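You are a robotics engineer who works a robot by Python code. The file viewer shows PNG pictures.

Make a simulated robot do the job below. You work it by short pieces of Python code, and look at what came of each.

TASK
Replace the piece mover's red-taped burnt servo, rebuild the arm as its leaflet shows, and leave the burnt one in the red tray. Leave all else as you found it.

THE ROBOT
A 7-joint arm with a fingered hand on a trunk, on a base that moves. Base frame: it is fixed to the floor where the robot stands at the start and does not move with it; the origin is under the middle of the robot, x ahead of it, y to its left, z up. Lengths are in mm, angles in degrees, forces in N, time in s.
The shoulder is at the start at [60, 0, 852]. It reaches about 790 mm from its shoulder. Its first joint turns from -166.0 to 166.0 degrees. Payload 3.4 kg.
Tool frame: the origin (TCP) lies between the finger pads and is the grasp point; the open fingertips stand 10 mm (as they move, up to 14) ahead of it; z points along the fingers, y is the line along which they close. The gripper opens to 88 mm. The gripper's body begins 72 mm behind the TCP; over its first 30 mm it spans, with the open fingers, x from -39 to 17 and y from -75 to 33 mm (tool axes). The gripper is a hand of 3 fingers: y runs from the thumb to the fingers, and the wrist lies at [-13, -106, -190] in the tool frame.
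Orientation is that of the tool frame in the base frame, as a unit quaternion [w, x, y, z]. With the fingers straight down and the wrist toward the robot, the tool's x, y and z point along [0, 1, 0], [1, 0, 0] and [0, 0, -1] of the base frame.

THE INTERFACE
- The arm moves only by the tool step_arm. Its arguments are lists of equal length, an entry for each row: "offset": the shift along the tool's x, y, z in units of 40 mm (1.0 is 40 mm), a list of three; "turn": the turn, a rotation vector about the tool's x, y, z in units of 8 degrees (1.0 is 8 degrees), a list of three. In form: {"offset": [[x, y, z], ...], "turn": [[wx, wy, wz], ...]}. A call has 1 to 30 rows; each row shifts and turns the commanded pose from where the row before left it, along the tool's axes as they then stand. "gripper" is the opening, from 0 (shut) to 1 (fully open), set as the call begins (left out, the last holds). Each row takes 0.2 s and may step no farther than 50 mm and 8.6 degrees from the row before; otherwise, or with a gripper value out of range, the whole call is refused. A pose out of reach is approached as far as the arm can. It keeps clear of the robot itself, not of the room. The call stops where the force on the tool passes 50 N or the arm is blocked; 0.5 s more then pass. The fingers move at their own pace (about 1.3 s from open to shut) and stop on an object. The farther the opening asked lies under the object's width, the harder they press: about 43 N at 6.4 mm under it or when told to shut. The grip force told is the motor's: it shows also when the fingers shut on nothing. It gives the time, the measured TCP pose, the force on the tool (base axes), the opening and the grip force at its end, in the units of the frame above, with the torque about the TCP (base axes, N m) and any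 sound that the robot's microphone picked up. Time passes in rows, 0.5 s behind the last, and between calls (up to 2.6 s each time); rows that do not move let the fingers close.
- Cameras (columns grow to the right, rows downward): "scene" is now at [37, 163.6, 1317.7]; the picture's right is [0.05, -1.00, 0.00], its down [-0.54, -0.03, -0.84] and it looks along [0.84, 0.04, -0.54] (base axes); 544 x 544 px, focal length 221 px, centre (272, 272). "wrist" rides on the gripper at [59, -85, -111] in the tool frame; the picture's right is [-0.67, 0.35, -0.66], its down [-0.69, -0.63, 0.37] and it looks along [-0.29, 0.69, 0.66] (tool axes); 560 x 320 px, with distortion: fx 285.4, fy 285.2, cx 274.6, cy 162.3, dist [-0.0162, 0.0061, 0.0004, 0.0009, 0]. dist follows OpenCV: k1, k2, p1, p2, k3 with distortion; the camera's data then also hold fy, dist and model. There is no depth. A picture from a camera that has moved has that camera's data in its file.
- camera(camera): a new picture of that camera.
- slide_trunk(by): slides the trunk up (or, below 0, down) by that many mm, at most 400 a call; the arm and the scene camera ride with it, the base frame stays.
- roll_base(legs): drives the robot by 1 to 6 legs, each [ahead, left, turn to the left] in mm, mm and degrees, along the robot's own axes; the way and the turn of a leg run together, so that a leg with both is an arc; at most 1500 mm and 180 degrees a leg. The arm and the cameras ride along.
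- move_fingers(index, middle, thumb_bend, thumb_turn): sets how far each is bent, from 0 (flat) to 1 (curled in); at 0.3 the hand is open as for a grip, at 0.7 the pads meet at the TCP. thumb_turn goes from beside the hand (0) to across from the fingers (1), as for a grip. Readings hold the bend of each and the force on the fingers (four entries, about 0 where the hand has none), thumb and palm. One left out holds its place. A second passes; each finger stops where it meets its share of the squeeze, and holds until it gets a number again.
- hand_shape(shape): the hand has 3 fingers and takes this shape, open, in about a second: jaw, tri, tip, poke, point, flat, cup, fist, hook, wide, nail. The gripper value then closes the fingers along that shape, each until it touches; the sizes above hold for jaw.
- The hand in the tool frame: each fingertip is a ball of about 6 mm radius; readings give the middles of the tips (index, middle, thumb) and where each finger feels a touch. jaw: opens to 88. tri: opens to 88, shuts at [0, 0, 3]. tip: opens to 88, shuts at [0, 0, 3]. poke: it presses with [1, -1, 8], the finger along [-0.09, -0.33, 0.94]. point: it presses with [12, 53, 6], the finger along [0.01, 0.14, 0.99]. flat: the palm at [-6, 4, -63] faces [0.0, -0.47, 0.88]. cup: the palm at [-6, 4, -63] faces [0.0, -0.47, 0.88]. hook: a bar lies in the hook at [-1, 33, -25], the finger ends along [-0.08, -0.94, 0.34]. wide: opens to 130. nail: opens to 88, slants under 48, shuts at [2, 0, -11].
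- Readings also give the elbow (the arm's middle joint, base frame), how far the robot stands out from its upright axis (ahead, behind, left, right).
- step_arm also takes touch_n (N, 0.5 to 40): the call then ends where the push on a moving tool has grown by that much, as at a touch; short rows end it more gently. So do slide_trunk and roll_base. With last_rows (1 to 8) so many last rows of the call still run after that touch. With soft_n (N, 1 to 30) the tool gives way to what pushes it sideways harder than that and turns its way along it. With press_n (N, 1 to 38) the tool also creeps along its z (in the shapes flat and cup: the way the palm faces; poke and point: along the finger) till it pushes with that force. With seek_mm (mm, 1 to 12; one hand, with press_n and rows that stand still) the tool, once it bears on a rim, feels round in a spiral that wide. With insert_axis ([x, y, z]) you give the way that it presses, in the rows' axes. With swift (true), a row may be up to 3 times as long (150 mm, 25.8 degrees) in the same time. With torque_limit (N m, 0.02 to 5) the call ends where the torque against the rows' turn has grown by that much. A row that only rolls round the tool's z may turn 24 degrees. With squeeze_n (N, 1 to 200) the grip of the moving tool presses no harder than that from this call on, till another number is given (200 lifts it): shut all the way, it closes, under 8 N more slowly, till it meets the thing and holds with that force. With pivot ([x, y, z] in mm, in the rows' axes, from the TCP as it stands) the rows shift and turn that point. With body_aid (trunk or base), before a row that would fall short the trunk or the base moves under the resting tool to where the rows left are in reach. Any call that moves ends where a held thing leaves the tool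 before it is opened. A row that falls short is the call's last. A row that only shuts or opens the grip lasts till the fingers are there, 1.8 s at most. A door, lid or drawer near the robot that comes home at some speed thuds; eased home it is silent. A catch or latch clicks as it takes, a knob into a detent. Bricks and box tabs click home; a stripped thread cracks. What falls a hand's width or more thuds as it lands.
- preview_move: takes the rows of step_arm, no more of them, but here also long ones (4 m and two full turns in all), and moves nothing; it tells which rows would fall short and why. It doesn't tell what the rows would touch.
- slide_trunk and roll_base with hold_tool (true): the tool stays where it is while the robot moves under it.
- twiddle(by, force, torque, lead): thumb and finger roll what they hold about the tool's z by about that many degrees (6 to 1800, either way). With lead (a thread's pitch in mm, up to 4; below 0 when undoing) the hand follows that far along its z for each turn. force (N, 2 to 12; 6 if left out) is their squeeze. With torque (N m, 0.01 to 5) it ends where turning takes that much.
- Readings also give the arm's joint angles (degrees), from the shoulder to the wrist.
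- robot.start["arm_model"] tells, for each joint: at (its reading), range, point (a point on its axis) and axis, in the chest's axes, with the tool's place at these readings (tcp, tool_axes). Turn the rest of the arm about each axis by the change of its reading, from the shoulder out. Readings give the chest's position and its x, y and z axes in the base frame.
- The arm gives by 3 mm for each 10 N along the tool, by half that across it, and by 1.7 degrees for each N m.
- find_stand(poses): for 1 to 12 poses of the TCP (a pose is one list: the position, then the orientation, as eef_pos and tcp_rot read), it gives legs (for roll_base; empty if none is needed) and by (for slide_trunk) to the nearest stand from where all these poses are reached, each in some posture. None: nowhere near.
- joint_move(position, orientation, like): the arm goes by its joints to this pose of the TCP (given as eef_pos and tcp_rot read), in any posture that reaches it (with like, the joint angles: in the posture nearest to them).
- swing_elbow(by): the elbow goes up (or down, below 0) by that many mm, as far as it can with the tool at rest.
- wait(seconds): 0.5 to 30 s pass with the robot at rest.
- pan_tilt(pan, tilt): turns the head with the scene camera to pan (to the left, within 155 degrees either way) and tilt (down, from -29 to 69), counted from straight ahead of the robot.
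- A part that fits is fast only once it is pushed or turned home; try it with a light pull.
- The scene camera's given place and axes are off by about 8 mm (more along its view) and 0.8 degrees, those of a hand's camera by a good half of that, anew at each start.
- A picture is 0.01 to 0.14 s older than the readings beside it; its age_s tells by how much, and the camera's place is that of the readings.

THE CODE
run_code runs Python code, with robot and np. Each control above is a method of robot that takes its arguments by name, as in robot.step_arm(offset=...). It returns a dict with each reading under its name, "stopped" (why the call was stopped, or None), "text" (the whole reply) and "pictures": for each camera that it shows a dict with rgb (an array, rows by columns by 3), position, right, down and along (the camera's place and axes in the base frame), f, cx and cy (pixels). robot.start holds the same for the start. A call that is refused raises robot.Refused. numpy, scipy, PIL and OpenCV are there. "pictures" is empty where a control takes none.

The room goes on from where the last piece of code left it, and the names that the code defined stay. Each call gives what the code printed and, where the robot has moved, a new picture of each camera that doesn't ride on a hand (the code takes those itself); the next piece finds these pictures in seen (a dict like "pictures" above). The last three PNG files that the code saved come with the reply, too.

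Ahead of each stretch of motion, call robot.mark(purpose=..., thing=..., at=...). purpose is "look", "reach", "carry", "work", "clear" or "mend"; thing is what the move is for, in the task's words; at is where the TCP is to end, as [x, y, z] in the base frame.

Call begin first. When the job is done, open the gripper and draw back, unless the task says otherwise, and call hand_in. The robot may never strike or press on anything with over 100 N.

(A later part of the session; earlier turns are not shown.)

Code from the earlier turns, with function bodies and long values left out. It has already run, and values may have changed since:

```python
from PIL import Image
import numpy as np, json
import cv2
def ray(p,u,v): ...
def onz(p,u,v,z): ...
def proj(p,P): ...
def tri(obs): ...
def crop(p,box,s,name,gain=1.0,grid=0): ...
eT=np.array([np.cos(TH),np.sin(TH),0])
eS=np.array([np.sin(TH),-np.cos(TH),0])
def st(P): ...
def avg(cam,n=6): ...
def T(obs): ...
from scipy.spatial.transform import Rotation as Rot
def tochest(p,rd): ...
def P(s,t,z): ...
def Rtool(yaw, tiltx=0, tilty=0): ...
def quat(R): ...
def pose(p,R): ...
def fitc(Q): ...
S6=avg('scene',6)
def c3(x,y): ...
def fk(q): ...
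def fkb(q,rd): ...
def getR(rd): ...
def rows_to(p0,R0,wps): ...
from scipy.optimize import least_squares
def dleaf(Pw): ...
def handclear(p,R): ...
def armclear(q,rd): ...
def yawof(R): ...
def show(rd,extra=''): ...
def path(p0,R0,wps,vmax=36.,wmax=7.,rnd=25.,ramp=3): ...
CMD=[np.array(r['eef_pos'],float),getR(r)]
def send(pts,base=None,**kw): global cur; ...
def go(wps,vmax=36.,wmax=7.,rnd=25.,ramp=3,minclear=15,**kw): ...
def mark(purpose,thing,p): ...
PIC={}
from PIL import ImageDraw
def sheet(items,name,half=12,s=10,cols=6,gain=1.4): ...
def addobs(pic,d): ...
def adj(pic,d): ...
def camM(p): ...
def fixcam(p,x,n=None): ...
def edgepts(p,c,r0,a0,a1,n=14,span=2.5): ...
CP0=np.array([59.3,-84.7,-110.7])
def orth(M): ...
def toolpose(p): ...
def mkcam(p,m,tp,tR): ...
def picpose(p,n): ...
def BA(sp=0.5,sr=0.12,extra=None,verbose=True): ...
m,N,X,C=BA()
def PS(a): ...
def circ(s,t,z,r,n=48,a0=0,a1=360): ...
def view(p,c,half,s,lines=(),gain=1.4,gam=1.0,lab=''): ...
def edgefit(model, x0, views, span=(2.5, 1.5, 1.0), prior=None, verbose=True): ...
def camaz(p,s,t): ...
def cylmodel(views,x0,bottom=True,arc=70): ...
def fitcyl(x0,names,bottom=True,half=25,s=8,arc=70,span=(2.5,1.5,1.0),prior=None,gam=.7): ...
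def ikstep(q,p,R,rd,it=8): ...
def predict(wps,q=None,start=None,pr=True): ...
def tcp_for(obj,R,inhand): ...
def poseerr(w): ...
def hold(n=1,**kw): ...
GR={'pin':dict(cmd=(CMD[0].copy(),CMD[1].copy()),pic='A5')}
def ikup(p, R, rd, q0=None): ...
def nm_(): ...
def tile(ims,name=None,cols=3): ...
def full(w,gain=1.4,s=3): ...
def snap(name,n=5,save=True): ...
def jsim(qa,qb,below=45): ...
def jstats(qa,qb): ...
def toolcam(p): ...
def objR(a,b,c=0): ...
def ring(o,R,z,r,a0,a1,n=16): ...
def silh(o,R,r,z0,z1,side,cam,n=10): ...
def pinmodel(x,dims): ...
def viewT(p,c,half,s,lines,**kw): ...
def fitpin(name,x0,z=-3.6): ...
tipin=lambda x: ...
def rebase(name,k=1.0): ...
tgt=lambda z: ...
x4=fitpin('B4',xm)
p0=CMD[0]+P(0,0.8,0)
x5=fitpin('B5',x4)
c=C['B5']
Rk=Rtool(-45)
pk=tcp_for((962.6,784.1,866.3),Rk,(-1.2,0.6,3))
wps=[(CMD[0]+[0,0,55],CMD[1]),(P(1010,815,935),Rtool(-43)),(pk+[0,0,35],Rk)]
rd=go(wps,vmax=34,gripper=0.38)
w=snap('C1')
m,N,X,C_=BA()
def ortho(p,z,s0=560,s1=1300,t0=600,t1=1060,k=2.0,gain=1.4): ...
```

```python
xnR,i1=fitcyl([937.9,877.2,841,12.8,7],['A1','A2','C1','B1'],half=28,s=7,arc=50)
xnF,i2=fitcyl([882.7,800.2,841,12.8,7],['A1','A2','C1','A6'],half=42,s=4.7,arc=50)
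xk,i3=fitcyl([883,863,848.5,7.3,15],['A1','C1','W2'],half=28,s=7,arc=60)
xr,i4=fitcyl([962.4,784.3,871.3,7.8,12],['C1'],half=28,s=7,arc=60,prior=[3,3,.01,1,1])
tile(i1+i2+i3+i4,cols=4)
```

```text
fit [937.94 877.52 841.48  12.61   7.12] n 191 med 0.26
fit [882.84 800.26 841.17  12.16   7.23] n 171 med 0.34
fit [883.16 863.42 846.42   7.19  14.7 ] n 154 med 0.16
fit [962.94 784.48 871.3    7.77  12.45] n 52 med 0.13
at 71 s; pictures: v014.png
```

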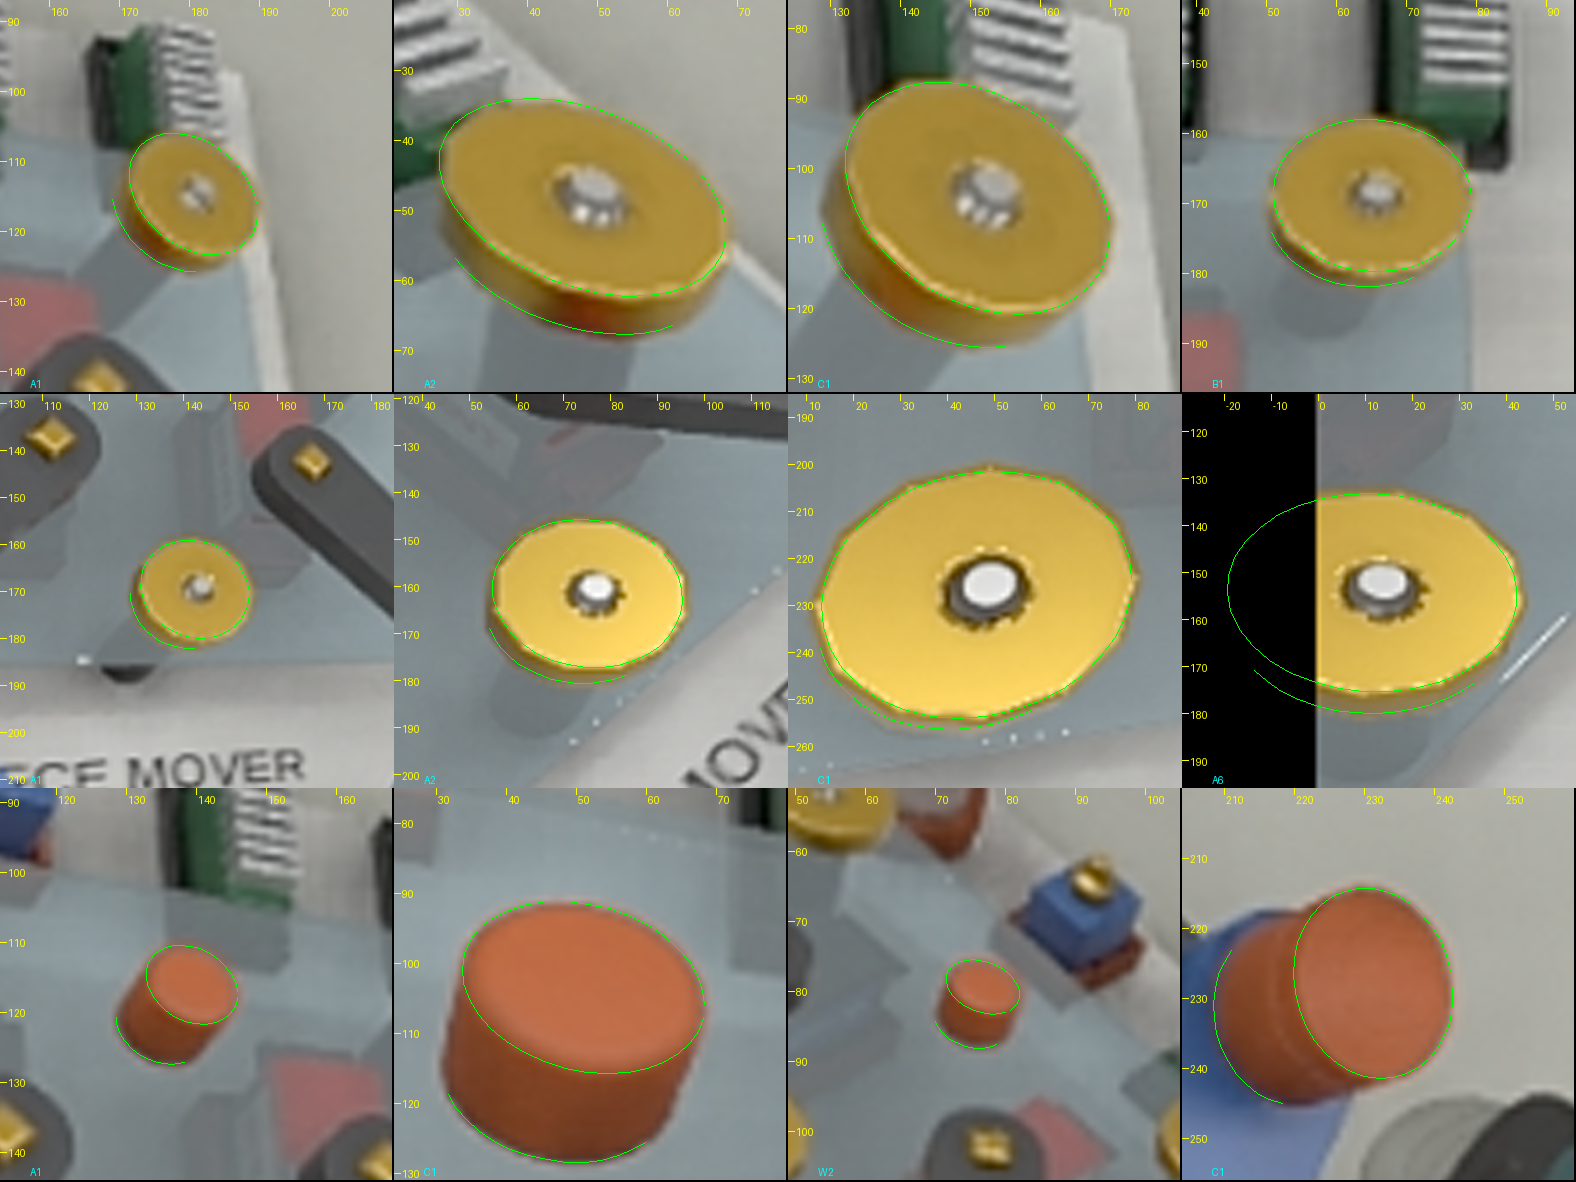

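```python
rebase('C1')
pk=tcp_for((962.85,784.4,866.2),Rk,(-0.8,0.6,3))
rd=go([(pk+[0,0,12],Rk),(pk,Rk)],vmax=8,ramp=2,rnd=3,touch_n=4); show(rd)
w=snap('C2',save=False); print(poseerr(w))
assert rd['stopped'] is None
rd=hold(1,gripper=0.0,squeeze_n=22); show(rd); print(rd['fingertips'])
w=snap('C3',save=False)
GR['capR']=dict(cmd=(CMD[0].copy(),CMD[1].copy()),pic='C3')
mark('work','the right red cap',CMD[0]+[0,0,25])
rd=go([(CMD[0]+[0,0,4],CMD[1])],vmax=1.5,ramp=1,touch_n=14); show(rd)
w=snap('C4',save=False)
tile([viewT(PIC[k],(255,218),(45,40),6,[],gam=.7) for k in('C2','C3','C4')])
```

```text
t=72.9 stop= None tcp [960.5 783.5 868.6] yaw -45.0 zax [0.    0.004] F [-0.3 -0.1  0.5] Tq [ 0.01 -0.03 -0.02] w 34.5 grip 0.1 ff [0.1, 0.1, 0.0, 0.0, 0.0, 0.0]
   q [-43.0, 42.1, -42.0, 118.4, -34.0, 7.8, 91.8] elbow [ 804.7  512.7 1293. ] clear {'up': 191, 'el': 199, 'fore': 52, 'hand': 49} trunk 2.0 {}
(array([-0.2, -0.7, -0.7]), array([ 0.19, -0.14,  0.06]))
 t=74.5 stop= None tcp [960.5 783.4 868.4] yaw -45.0 zax [0.    0.004] F [-0.4 -0.1  0.5] Tq [ 0.02  0.02 -0.04] w 9.9 grip 21.9 ff [4.1, 3.0, 0.0, 0.0, 7.1, 0.1]
   q [-43.0, 42.2, -42.0, 118.5, -34.0, 7.8, 91.8] elbow [ 803.3  508.2 1291.2] clear {'up': 191, 'el': 198, 'fore': 51, 'hand': 48} trunk 2.0 {'mean force': [0.15, 0.05, 0.07], 'touch': [[3.4, 7.6, 1.7], [-6.6, 6.1, 3.1], [-0.5, -7.2, 1.8]]}
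[[5.2, 10.1, 3.1], [-9.3, 9.0, 2.4], [-0.3, -11.4, 2.0]]
 t=76.1 stop= None tcp [961.1 785.2 873.4] yaw -45.0 zax [0.002 0.004] F [-0.4 -0.5 -1.3] Tq [-0.   -0.01  0.02] w 7.5 grip 15.5 ff [9.8, 12.0, 0.1, 0.0, 18.0, 0.0]
   q [-42.8, 41.5, -42.0, 118.5, -34.2, 8.4, 91.4] elbow [ 808.1  508.9 1292.9] clear {'up': 192, 'el': 201, 'fore': 53, 'hand': 49} trunk 2.0 {'touch': [[6.5, 5.1, 1.3], [-7.4, 7.5, 4.7], [0.0, -4.6, 0.8]]}
at 77 s; pictures: scene, v015.png
```

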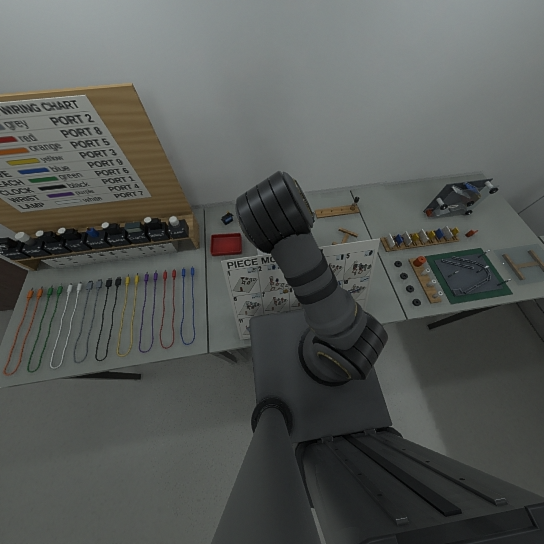

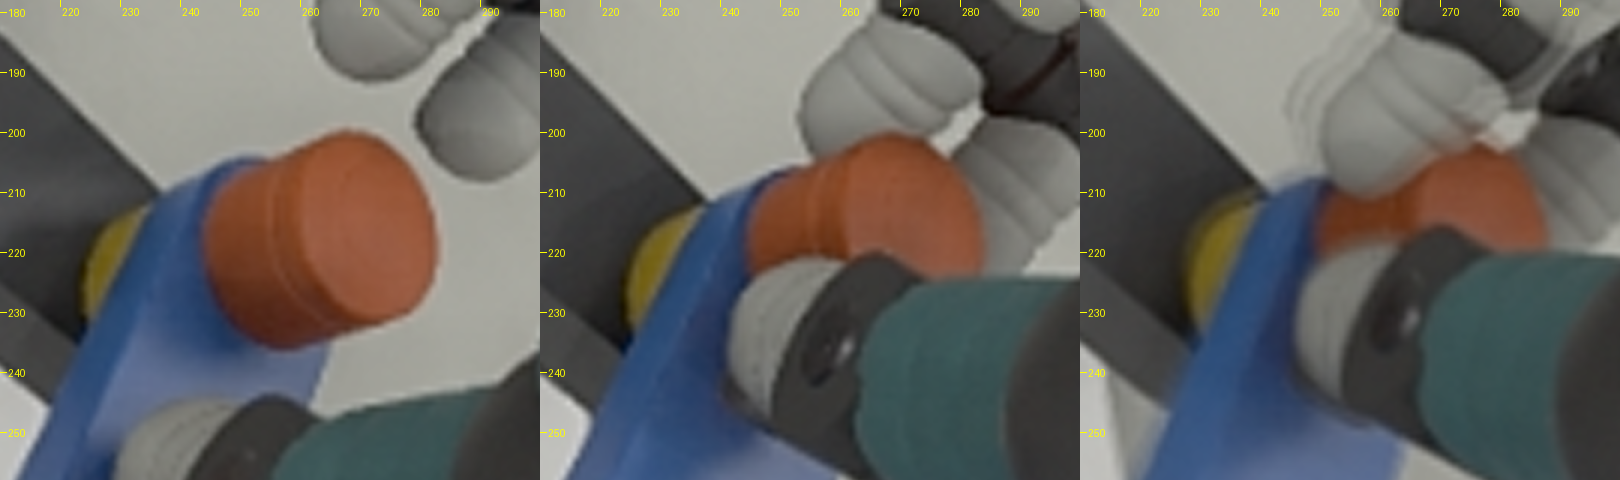

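```python
w=snap('C5',n=1,save=False)
full(PIC['C3']); full(w)
print(w['position'],PIC['C4']['position'])
```

```text
[1150.8  -61.3  983.7] [1150.8  -61.4  983.6]
at 77 s; pictures: v016.png, v017.png
```

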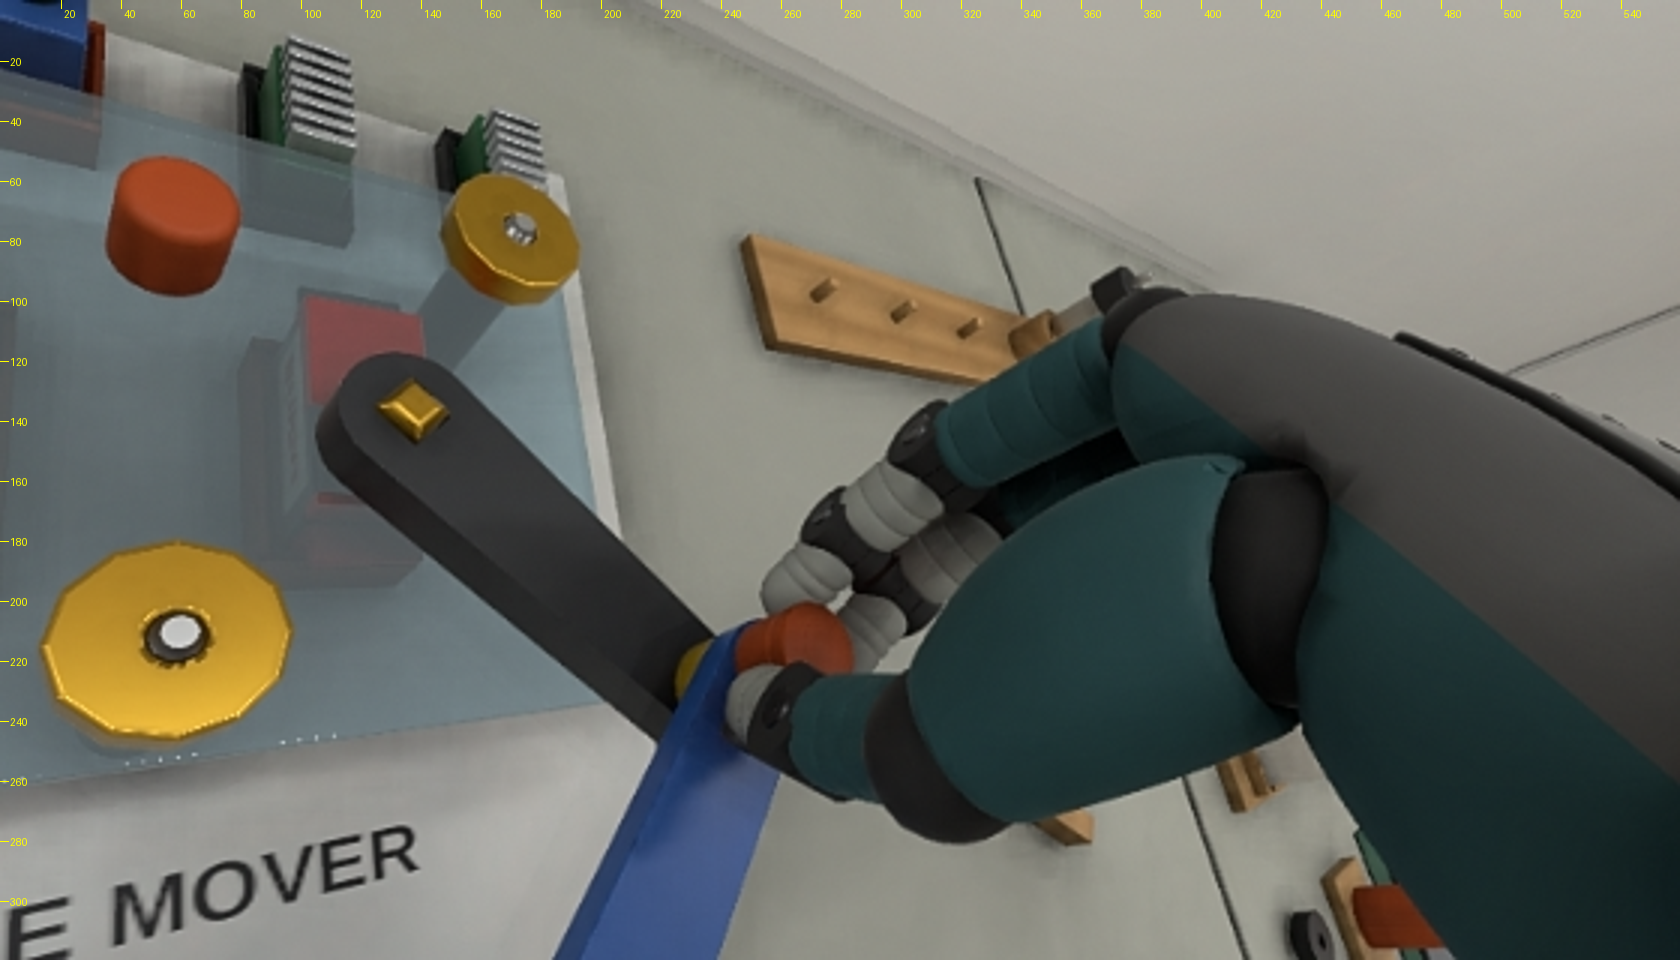

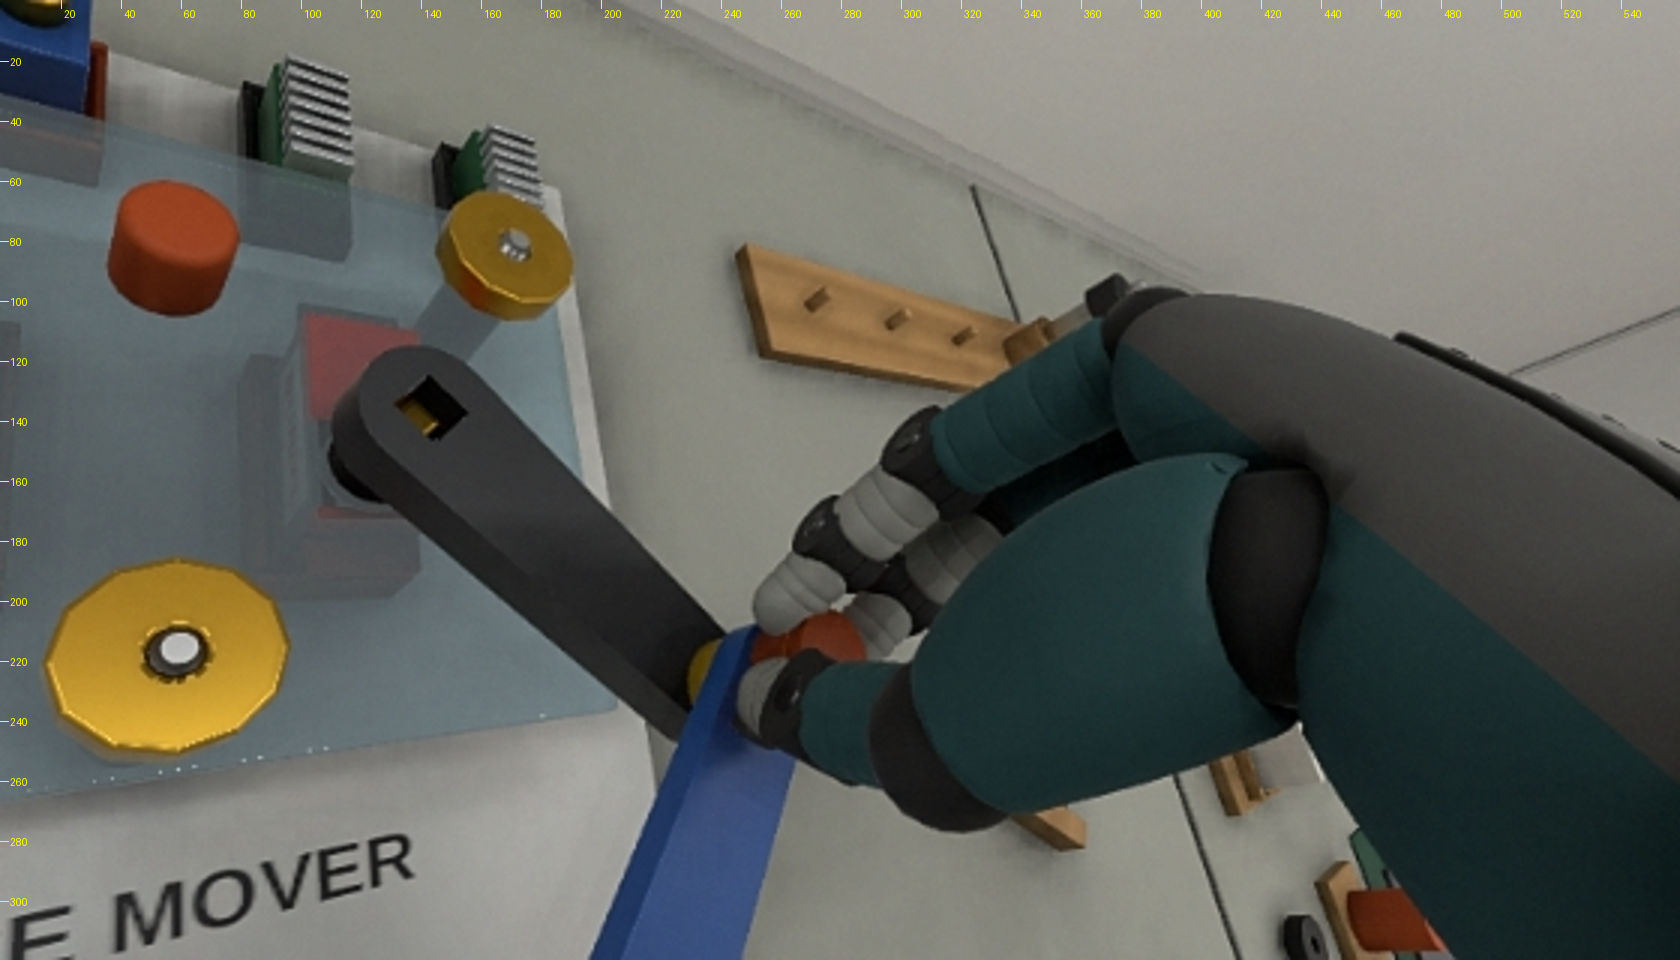

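```python
mark('mend','the right half-arm, back onto its shaft',CMD[0]+[0,0,-7])
rd=go([(CMD[0]+[0,0,-7],CMD[1])],vmax=2,ramp=1,touch_n=3); show(rd)
w=snap('C6',n=1,save=False)
rd=hold(1,gripper=0.38); show(rd)
w=snap('C7'); print(poseerr(w))
full(PIC['C6'],s=2)
```

```text
t=78.8 stop= stopped in row 5: the force on the tool changed by as much as was asked; the commanded pose now lies on the row's line, as far along as the tool got tcp [961.1 786.3 869.4] yaw -45.0 zax [-0.002  0.004] F [-2.3  3.6 -0.2] Tq [-0.01  0.01  0.02] w 6.2 grip 20.8 ff [5.0, 9.2, 0.0, 0.0, 16.3, 0.1]
   q [-42.5, 42.2, -41.6, 118.0, -33.8, 7.9, 91.5] elbow [ 808.1  510.4 1289.9] clear {'up': 190, 'el': 198, 'fore': 53, 'hand': 50} trunk 2.0 {'touch': [[1.7, 0.4, 3.9], [-7.2, 6.0, 3.5], [0.3, -6.7, 6.4]]}
 t=80.6 stop= None tcp [960.6 786.3 869.3] yaw -45.0 zax [-0.002  0.002] F [0.3 0.7 0.3] Tq [ 0.01 -0.   -0.01] w 34.8 grip 0.0 ff [0.1, 0.0, 0.0, 0.1, 0.0, 0.0]
   q [-42.6, 42.3, -41.5, 117.9, -33.7, 8.0, 91.5] elbow [ 808.1  510.4 1289.9] clear {'up': 191, 'el': 198, 'fore': 53, 'hand': 50} trunk 2.0 {'mean force': [0.31, 0.99, -0.18]}
(array([-0.4,  0.4,  0.4]), array([-0.05,  0.03,  0.07]))
at 81 s; pictures: scene, v018.png, v019.png
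```

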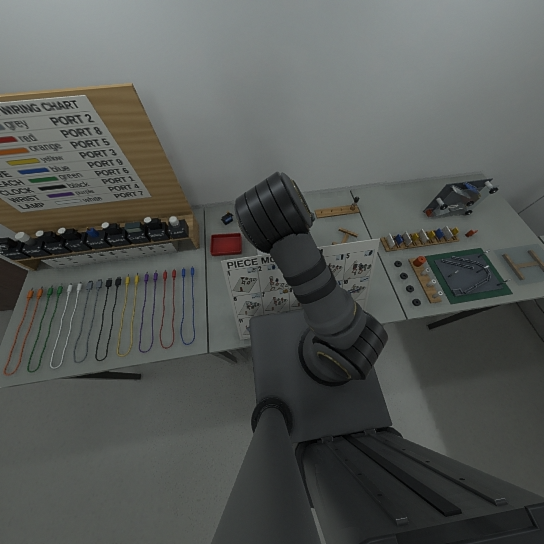

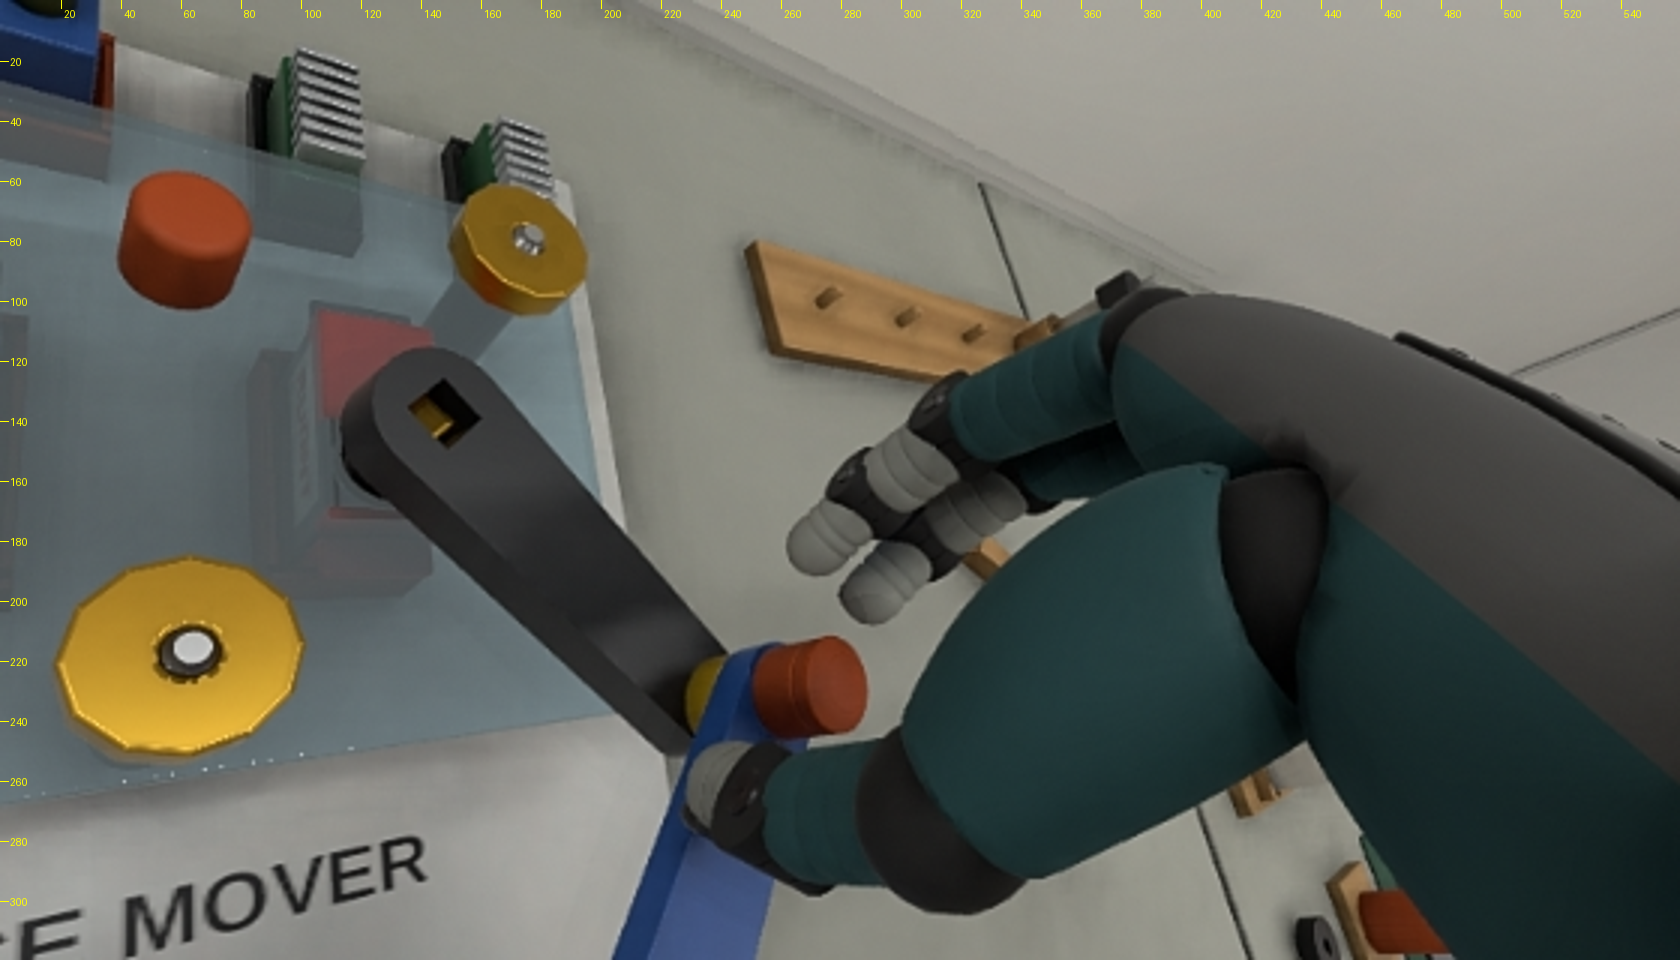

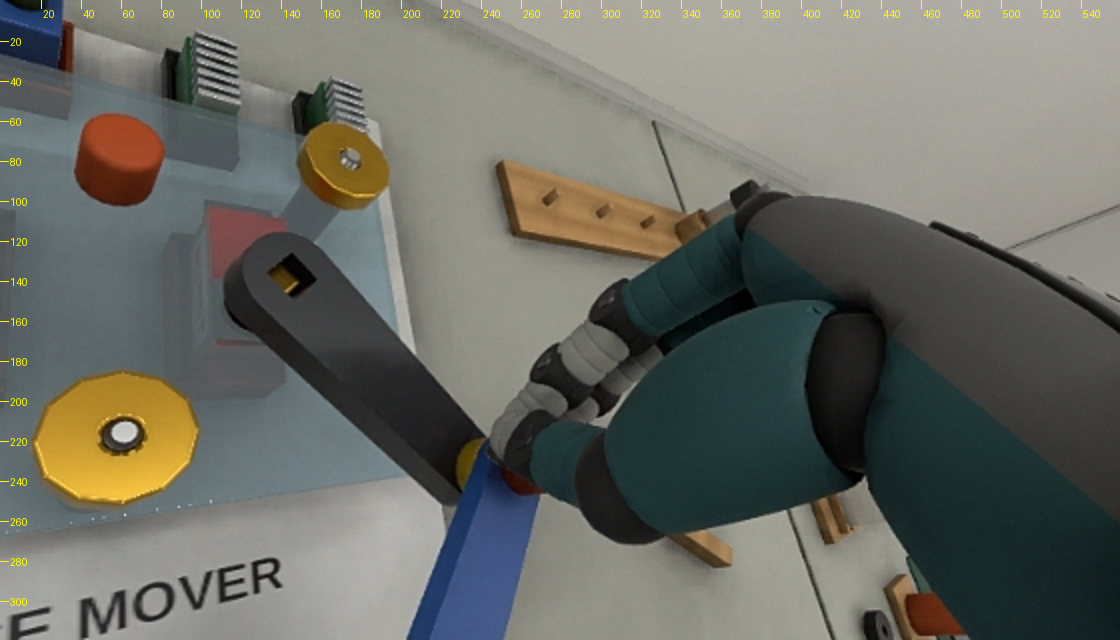

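```python
ST=np.stack([eS,eT,np.array([0,0,1.])],1)
def frame(x):
    # s,t,z, yaw (ccw from +s), roll about X, pitch about Y -> origin, axes (base frame)
    return P(*x[:3]), ST@Rot.from_euler('ZXY',x[3:6],degrees=True).as_matrix()
def unframe(o,R): return np.r_[o@ST,Rot.from_matrix(ST.T@R).as_euler('ZXY',degrees=True)]
def seg(a,b,n): return np.linspace(np.array(a,float),np.array(b,float),n)
def arc(cx,cy,z,r,a0,a1,n):
    a=np.radians(np.linspace(a0,a1,n)); return np.c_[cx+r*np.cos(a),cy+r*np.sin(a),np.full(n,z)]
def place(Ls,o,R): return [o+L@R.T for L in Ls]
def hornL(camo,w=10,th=10,xmax=54,sq=0,xr=None):
    sd=1 if camo[1]>0 else -1
    Ls=[seg((0,w,0),(xmax,w,0),16),seg((0,-w,0),(xmax,-w,0),16),arc(0,0,0,w,90,270,16)]
    if abs(camo[1])>w+8: Ls.append(seg((3,sd*w,-th),(xmax,sd*w,-th),14))
    if sq: Ls+=[seg((-sq*.7,sq,0),(sq*.7,sq,0),5),seg((-sq*.7,-sq,0),(sq*.7,-sq,0),5),seg((sq,-sq*.7,0),(sq,sq*.7,0),5),seg((-sq,-sq*.7,0),(-sq,sq*.7,0),5)]
    return Ls
def camin(p,x):
    o,R=frame(x); return R.T@(p['position']-o)
V={k:C[k] for k in('A1','A2','C1','B1','W2')}
x0=np.array([912.6,833.7,845,-44.7,0,0])
cams={k:camin(V[k],x0) for k in V}
md=lambda x,n: place(hornL(cams[n],x[6],x[7]),*frame(x[:6]))
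xh=edgefit(md,np.r_[x0,10,10],V,prior=[3,3,3,3,.3,.3,2,3],span=(3,2,1.2))
tile([view(V[k],(935,811,843),(70,50),3.9,md(xh,k),gam=.7,lab=k) for k in V])
V={k:C[k] for k in('A1','W1')}
x0=np.array([852.9,834,xh[2],-135.2,0,0]); cams={k:camin(V[k],x0) for k in V}
xhl=edgefit(md,np.r_[x0,xh[6:]],V,prior=[3,3,.3,3,.1,.1,.1,.3],span=(3,2,1.2))
def linkL(camo,w=10,th=7,x0=14,x1=105):
    sd=1 if camo[1]>0 else -1
    Ls=[seg((x0,w,0),(x1,w,0),20),seg((x0,-w,0),(x1,-w,0),20)]
    if abs(camo[1])>w+20: Ls.append(seg((x0,sd*w,-th),(x1,sd*w,-th),20))
    return Ls
V={k:C[k] for k in('A1','A2','A3','A6','W1')}
x0=np.array([962.7,784.3,859,-130.2,0,0]); cams={k:camin(V[k],x0) for k in V}
ml=lambda x,n: place(linkL(cams[n],x[6],x[7]),*frame(x[:6]))
xlr=edgefit(ml,np.r_[x0,10,7],V,prior=[.3,.3,3,3,.3,.3,2,3],span=(3,2,1.2))
tile([view(V[k],(922,737,857),(90,75),3,ml(xlr,k),gam=.7,lab=k) for k in V])
```

```text
fit [ 9.1231e+02  8.3386e+02  8.4434e+02 -4.4950e+01 -2.0000e-02  1.0900e+00
  1.0280e+01  1.1350e+01] n 296 med 0.34
fit [ 8.5337e+02  8.3409e+02  8.4455e+02 -1.3467e+02 -1.0000e-02 -3.0000e-02
  1.0340e+01  1.1120e+01] n 121 med 0.22
fit [ 9.6295e+02  7.8410e+02  8.5930e+02 -1.3078e+02 -6.0000e-01  5.0000e-02
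  1.0090e+01  7.3000e+00] n 268 med 0.23
at 81 s; pictures: v020.png, v021.png
```

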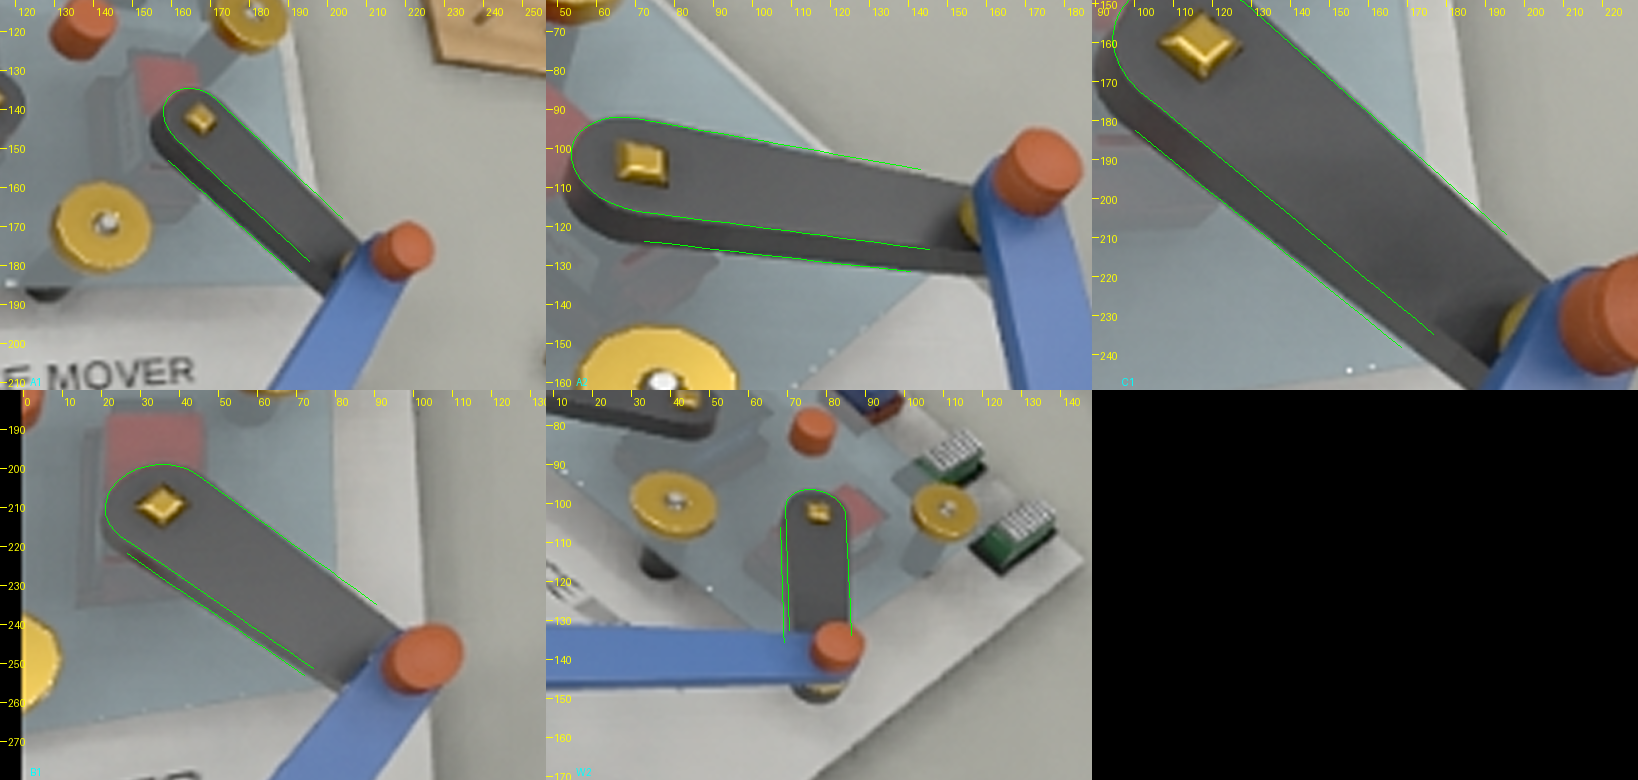

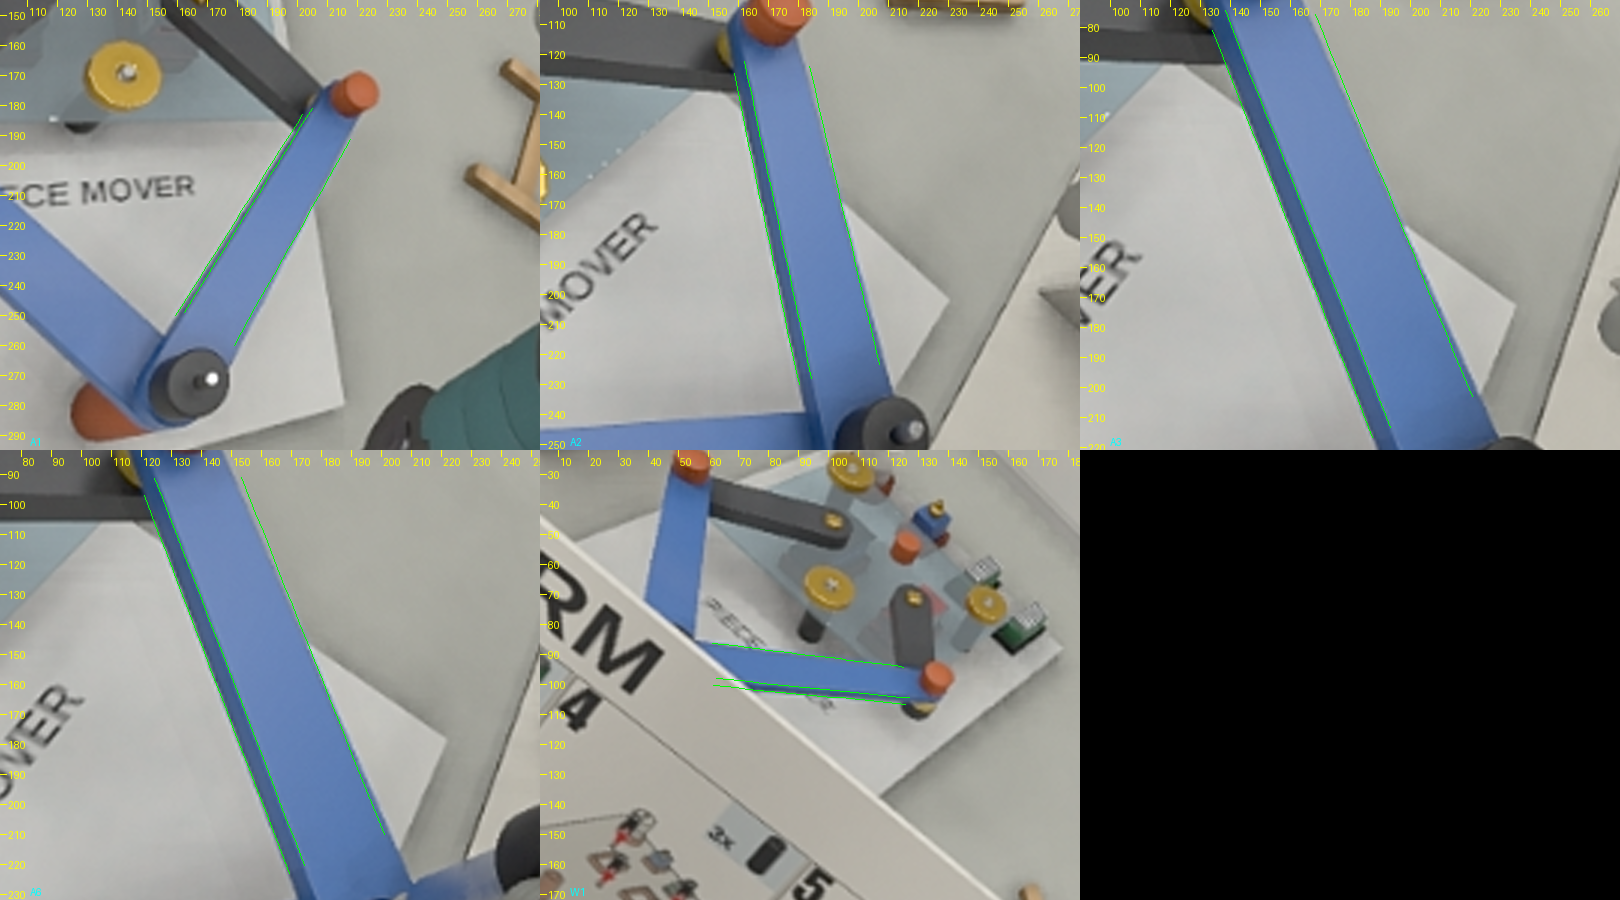

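```python
np.set_printoptions(suppress=True,linewidth=200)
def hornL(camo,w0=11,w1=9,th=11,xmax=54,sq=0,xmin=0):
    sd=1 if camo[1]>0 else -1; w=lambda x:w0+(w1-w0)*x/70
    Ls=[seg((xmin,w(xmin),0),(xmax,w(xmax),0),16),seg((xmin,-w(xmin),0),(xmax,-w(xmax),0),16),arc(0,0,0,w0,90,270,16)]
    if abs(camo[1])>35: Ls.append(seg((3,sd*w(3),-th),(xmax,sd*w(xmax),-th),14))
    if sq: Ls+=[seg((-sq*.7,sq,0),(sq*.7,sq,0),5),seg((-sq*.7,-sq,0),(sq*.7,-sq,0),5),seg((sq,-sq*.7,0),(sq,sq*.7,0),5),seg((-sq,-sq*.7,0),(-sq,sq*.7,0),5)]
    return Ls
def linkL(camo,w0=9,w1=10.5,th=7,x0=14,x1=105,tip=False):
    sd=1 if camo[1]>0 else -1; w=lambda x:w0+(w1-w0)*x/124.5
    Ls=[seg((x0,w(x0),0),(x1,w(x1),0),20),seg((x0,-w(x0),0),(x1,-w(x1),0),20)]
    if abs(camo[1])>35: Ls.append(seg((x0,sd*w(x0),-th),(x1,sd*w(x1),-th),20))
    if tip: Ls+=[arc(124.5,0,0,6.6,0,340,18),arc(124.5,0,0,w1,-90,90,12)]
    return Ls
V={k:C[k] for k in('A1','A2','C1','B1','C2')}
x0=np.array([912.6,833.7,845,-44.7,0,0]); cams={k:camin(V[k],x0) for k in V}
md=lambda x,n: place(hornL(cams[n],*x[6:9]),*frame(x[:6]))
xh=edgefit(md,np.r_[x0,11,9,11],V,prior=[3,3,3,3,.1,.1,2,2,3],span=(3,2,1.2)); HD=xh[6:9]
V={k:C[k] for k in('A1','A2','A3','A6')}
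x0=np.array([962.7,784.3,859,-130.2,0,0]); cams={k:camin(V[k],x0) for k in V}
ml=lambda x,n: place(linkL(cams[n],*x[6:9]),*frame(x[:6]))
xlr=edgefit(ml,np.r_[x0,9,10.5,7],V,prior=[.3,.3,3,3,.1,.1,2,2,3],span=(3,2,1.2)); LD=xlr[6:9]
def capL(camo,zc,r=7.8,h=12):
    az=np.degrees(np.arctan2(camo[1],camo[0]-70)); return [arc(70,0,zc,r,0,345,24),arc(70,0,zc-h,r,az-60,az+60,10)]
ZC_R=871.3-xh[2]; ZC_L=863.7-xh[2]
def fithorn(name,x0,zc,prior=[2,2,5,5,5,5],cap=True,xmax=52,span=(4,2.5,1.5,1.0),cam=None,sq=3.8):
    p=cam or C[name]; co=camin(p,x0)
    md=lambda x,n: place(hornL(co,*HD,xmax=xmax,sq=sq)+(capL(co,zc) if cap else []),*frame(x))
    x=edgefit(md,x0,{name:p},prior=prior,span=span); return x,md(x,name)
def ptfit(p,x0,pts,prior):
    f=lambda x: np.r_[np.concatenate([proj(p,frame(x)[0]+frame(x)[1]@np.array(a,float))[0]-b for a,b in pts])/0.5,(x-x0)/prior]
    return least_squares(f,x0).x
x1=ptfit(C['C7'],xh[:6],[((0,0,0),c3(444,413)),((70,0,ZC_R),c3(837,684))],np.array([.7,.7,10,5,3,5])); print(x1.round(1))
x7,Ls=fithorn('C7',x1,ZC_R)
tile([view(C['C7'],(200,185),(105,80),7,Ls,gam=.7)])
```

```text
fit [913.02 833.67 843.38 -45.59  -0.09   0.07  10.88   8.83  11.89] n 310 med 0.3
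fit [ 962.46  784.48  858.68 -129.87    0.01   -0.01    8.85   11.34    7.51] n 232 med 0.11
[914.  833.3 852.  -46.5   0.    6. ]
fit [913.92 832.74 852.95 -45.47  -0.51   7.83] n 116 med 0.19
at 81 s; pictures: v022.png
```

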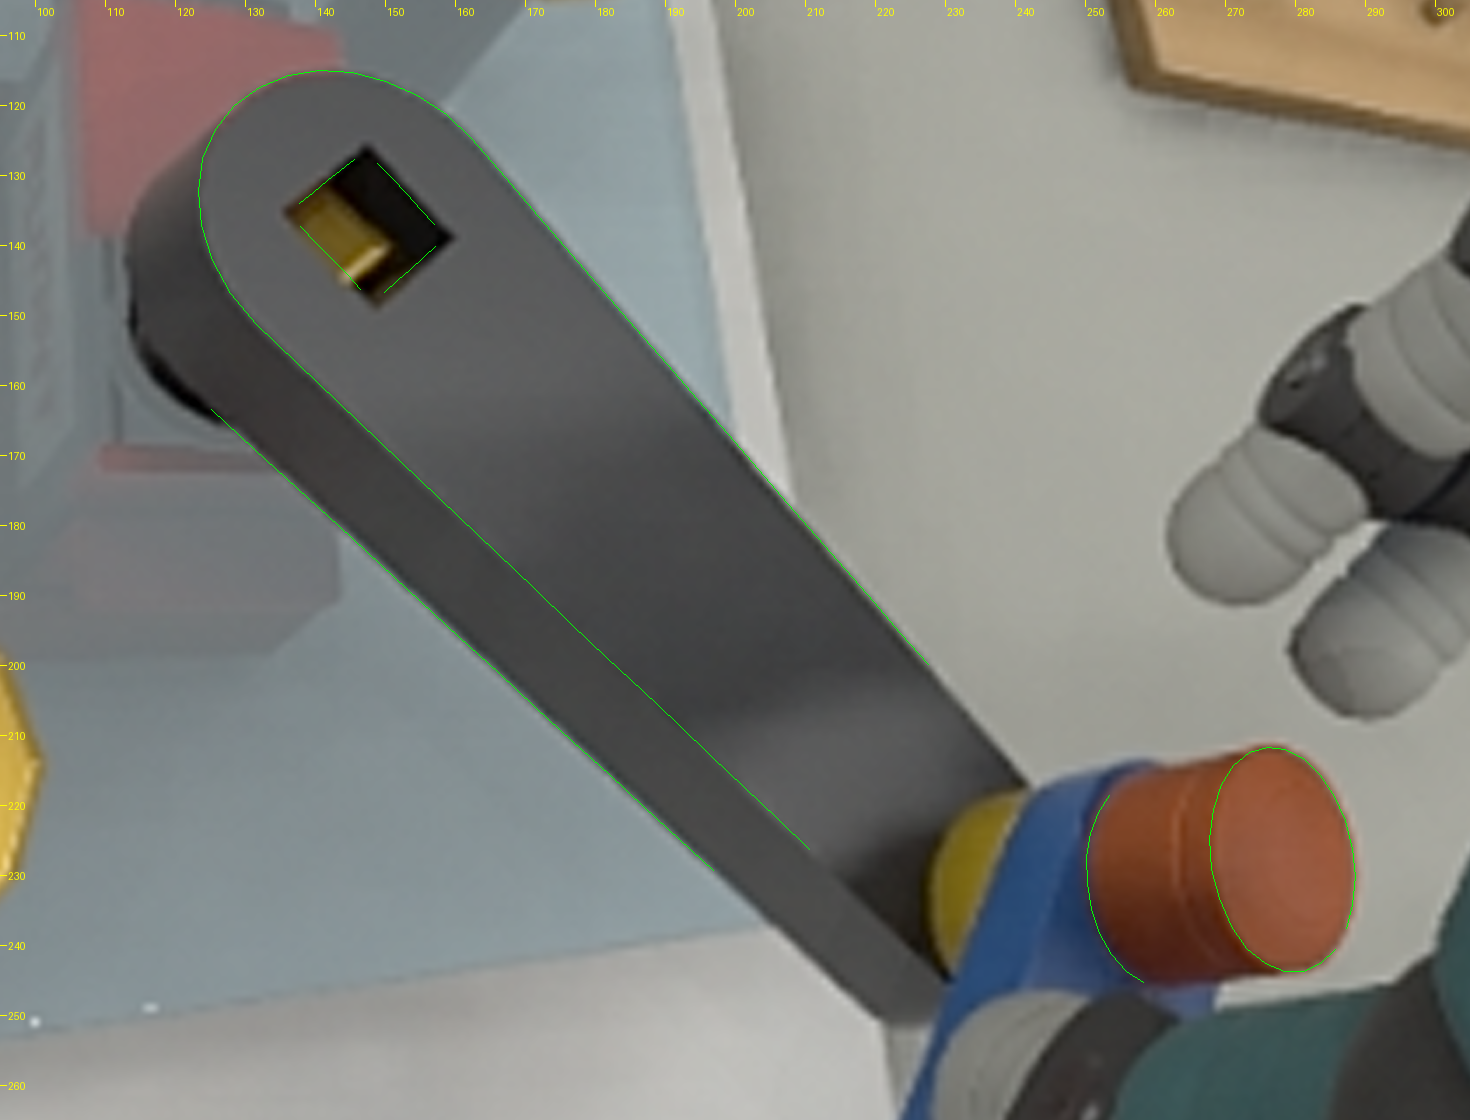

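```python
# tool pose in the horn's frame: tool x = -X (right) ; for the left horn tool x = +X
def horn_grasp(x,side,u=42.,dz=-1.5):
    o,R=frame(x)
    M=np.array([[-1,0,0],[0,1,0],[0,0,-1.]]).T if side=='R' else np.array([[1,0,0],[0,-1,0],[0,0,-1.]]).T
    return o+R@np.array([u,0,dz]),R@M
pgR,RgR=horn_grasp(np.r_[x7[:4],0,x7[5]],'R')
print(st(pgR),yawof(RgR))
rebase('C7')
mark('reach','the right horn arm',pgR)
wps=[(CMD[0]+[0,0,7],CMD[1]),(pgR-RgR[:,2]*28,RgR),(pgR-RgR[:,2]*10,RgR)]
predict(wps+[(pgR,RgR)])
rd=go(wps,vmax=12,rnd=6,ramp=2,gripper=0.44); show(rd)
rd=go([(pgR,RgR)],vmax=5,ramp=1,touch_n=3); show(rd)
w=snap('D1',save=False); print(poseerr(w))
xd,Ls=fithorn('D1',x7,ZC_R,xmax=30,cap=False,prior=[2,2,.2,2,.5,.5])
o,R=frame(xd); print('tcp in horn frame',R.T@(C['D1']['tp']-o))
tile([view(C['D1'],(240,200),(105,80),7,Ls,gam=.7)])
```

```text
[943.  803.2 845.7] -45.470465935894566
pred q [-44.  49. -42. 117. -30.  -2.  97.] elbow [ 791.   522.9 1266.7] end {'up': 182, 'el': 172, 'fore': 41, 'hand': 50} worst {'up': 182, 'el': 172, 'fore': 41, 'hand': 46} err 0.0
 t=82.9 stop= None tcp [946.4 800.3 854.4] yaw -45.9 zax [-0.095  0.097] F [0.7 0.3 1.3] Tq [-0.01  0.01  0.01] w 38.6 grip 0.2 ff [0.0, 0.1, 0.0, 0.0, 0.1, 0.1]
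   q [-43.6, 46.8, -42.6, 117.7, -29.5, -0.8, 95.5] elbow [ 795.2  520.2 1273.2] clear {'up': 185, 'el': 181, 'fore': 43, 'hand': 47} trunk 2.0 {}
 t=84.0 stop= None tcp [946.5 800.6 844.4] yaw -45.9 zax [-0.095  0.097] F [-0.4 -1.  -0.1] Tq [-0.   -0.01  0.02] w 38.6 grip 0.0 ff [0.0, 0.0, 0.0, 0.1, 0.0, 0.0]
   q [-43.5, 49.1, -42.4, 117.0, -28.6, -2.1, 96.0] elbow [ 792.6  523.5 1267.5] clear {'up': 181, 'el': 171, 'fore': 39, 'hand': 48} trunk 2.0 {}
(array([ 3.6, -2.6, -2.2]), array([ 0.03,  0.09, -0.38]))
fit [914.03 831.76 851.96 -45.33   0.17   8.48] n 87 med 0.14
tcp in horn frame [45.75138456  1.18822971 -1.74178353]
at 84 s; pictures: scene, v023.png
```

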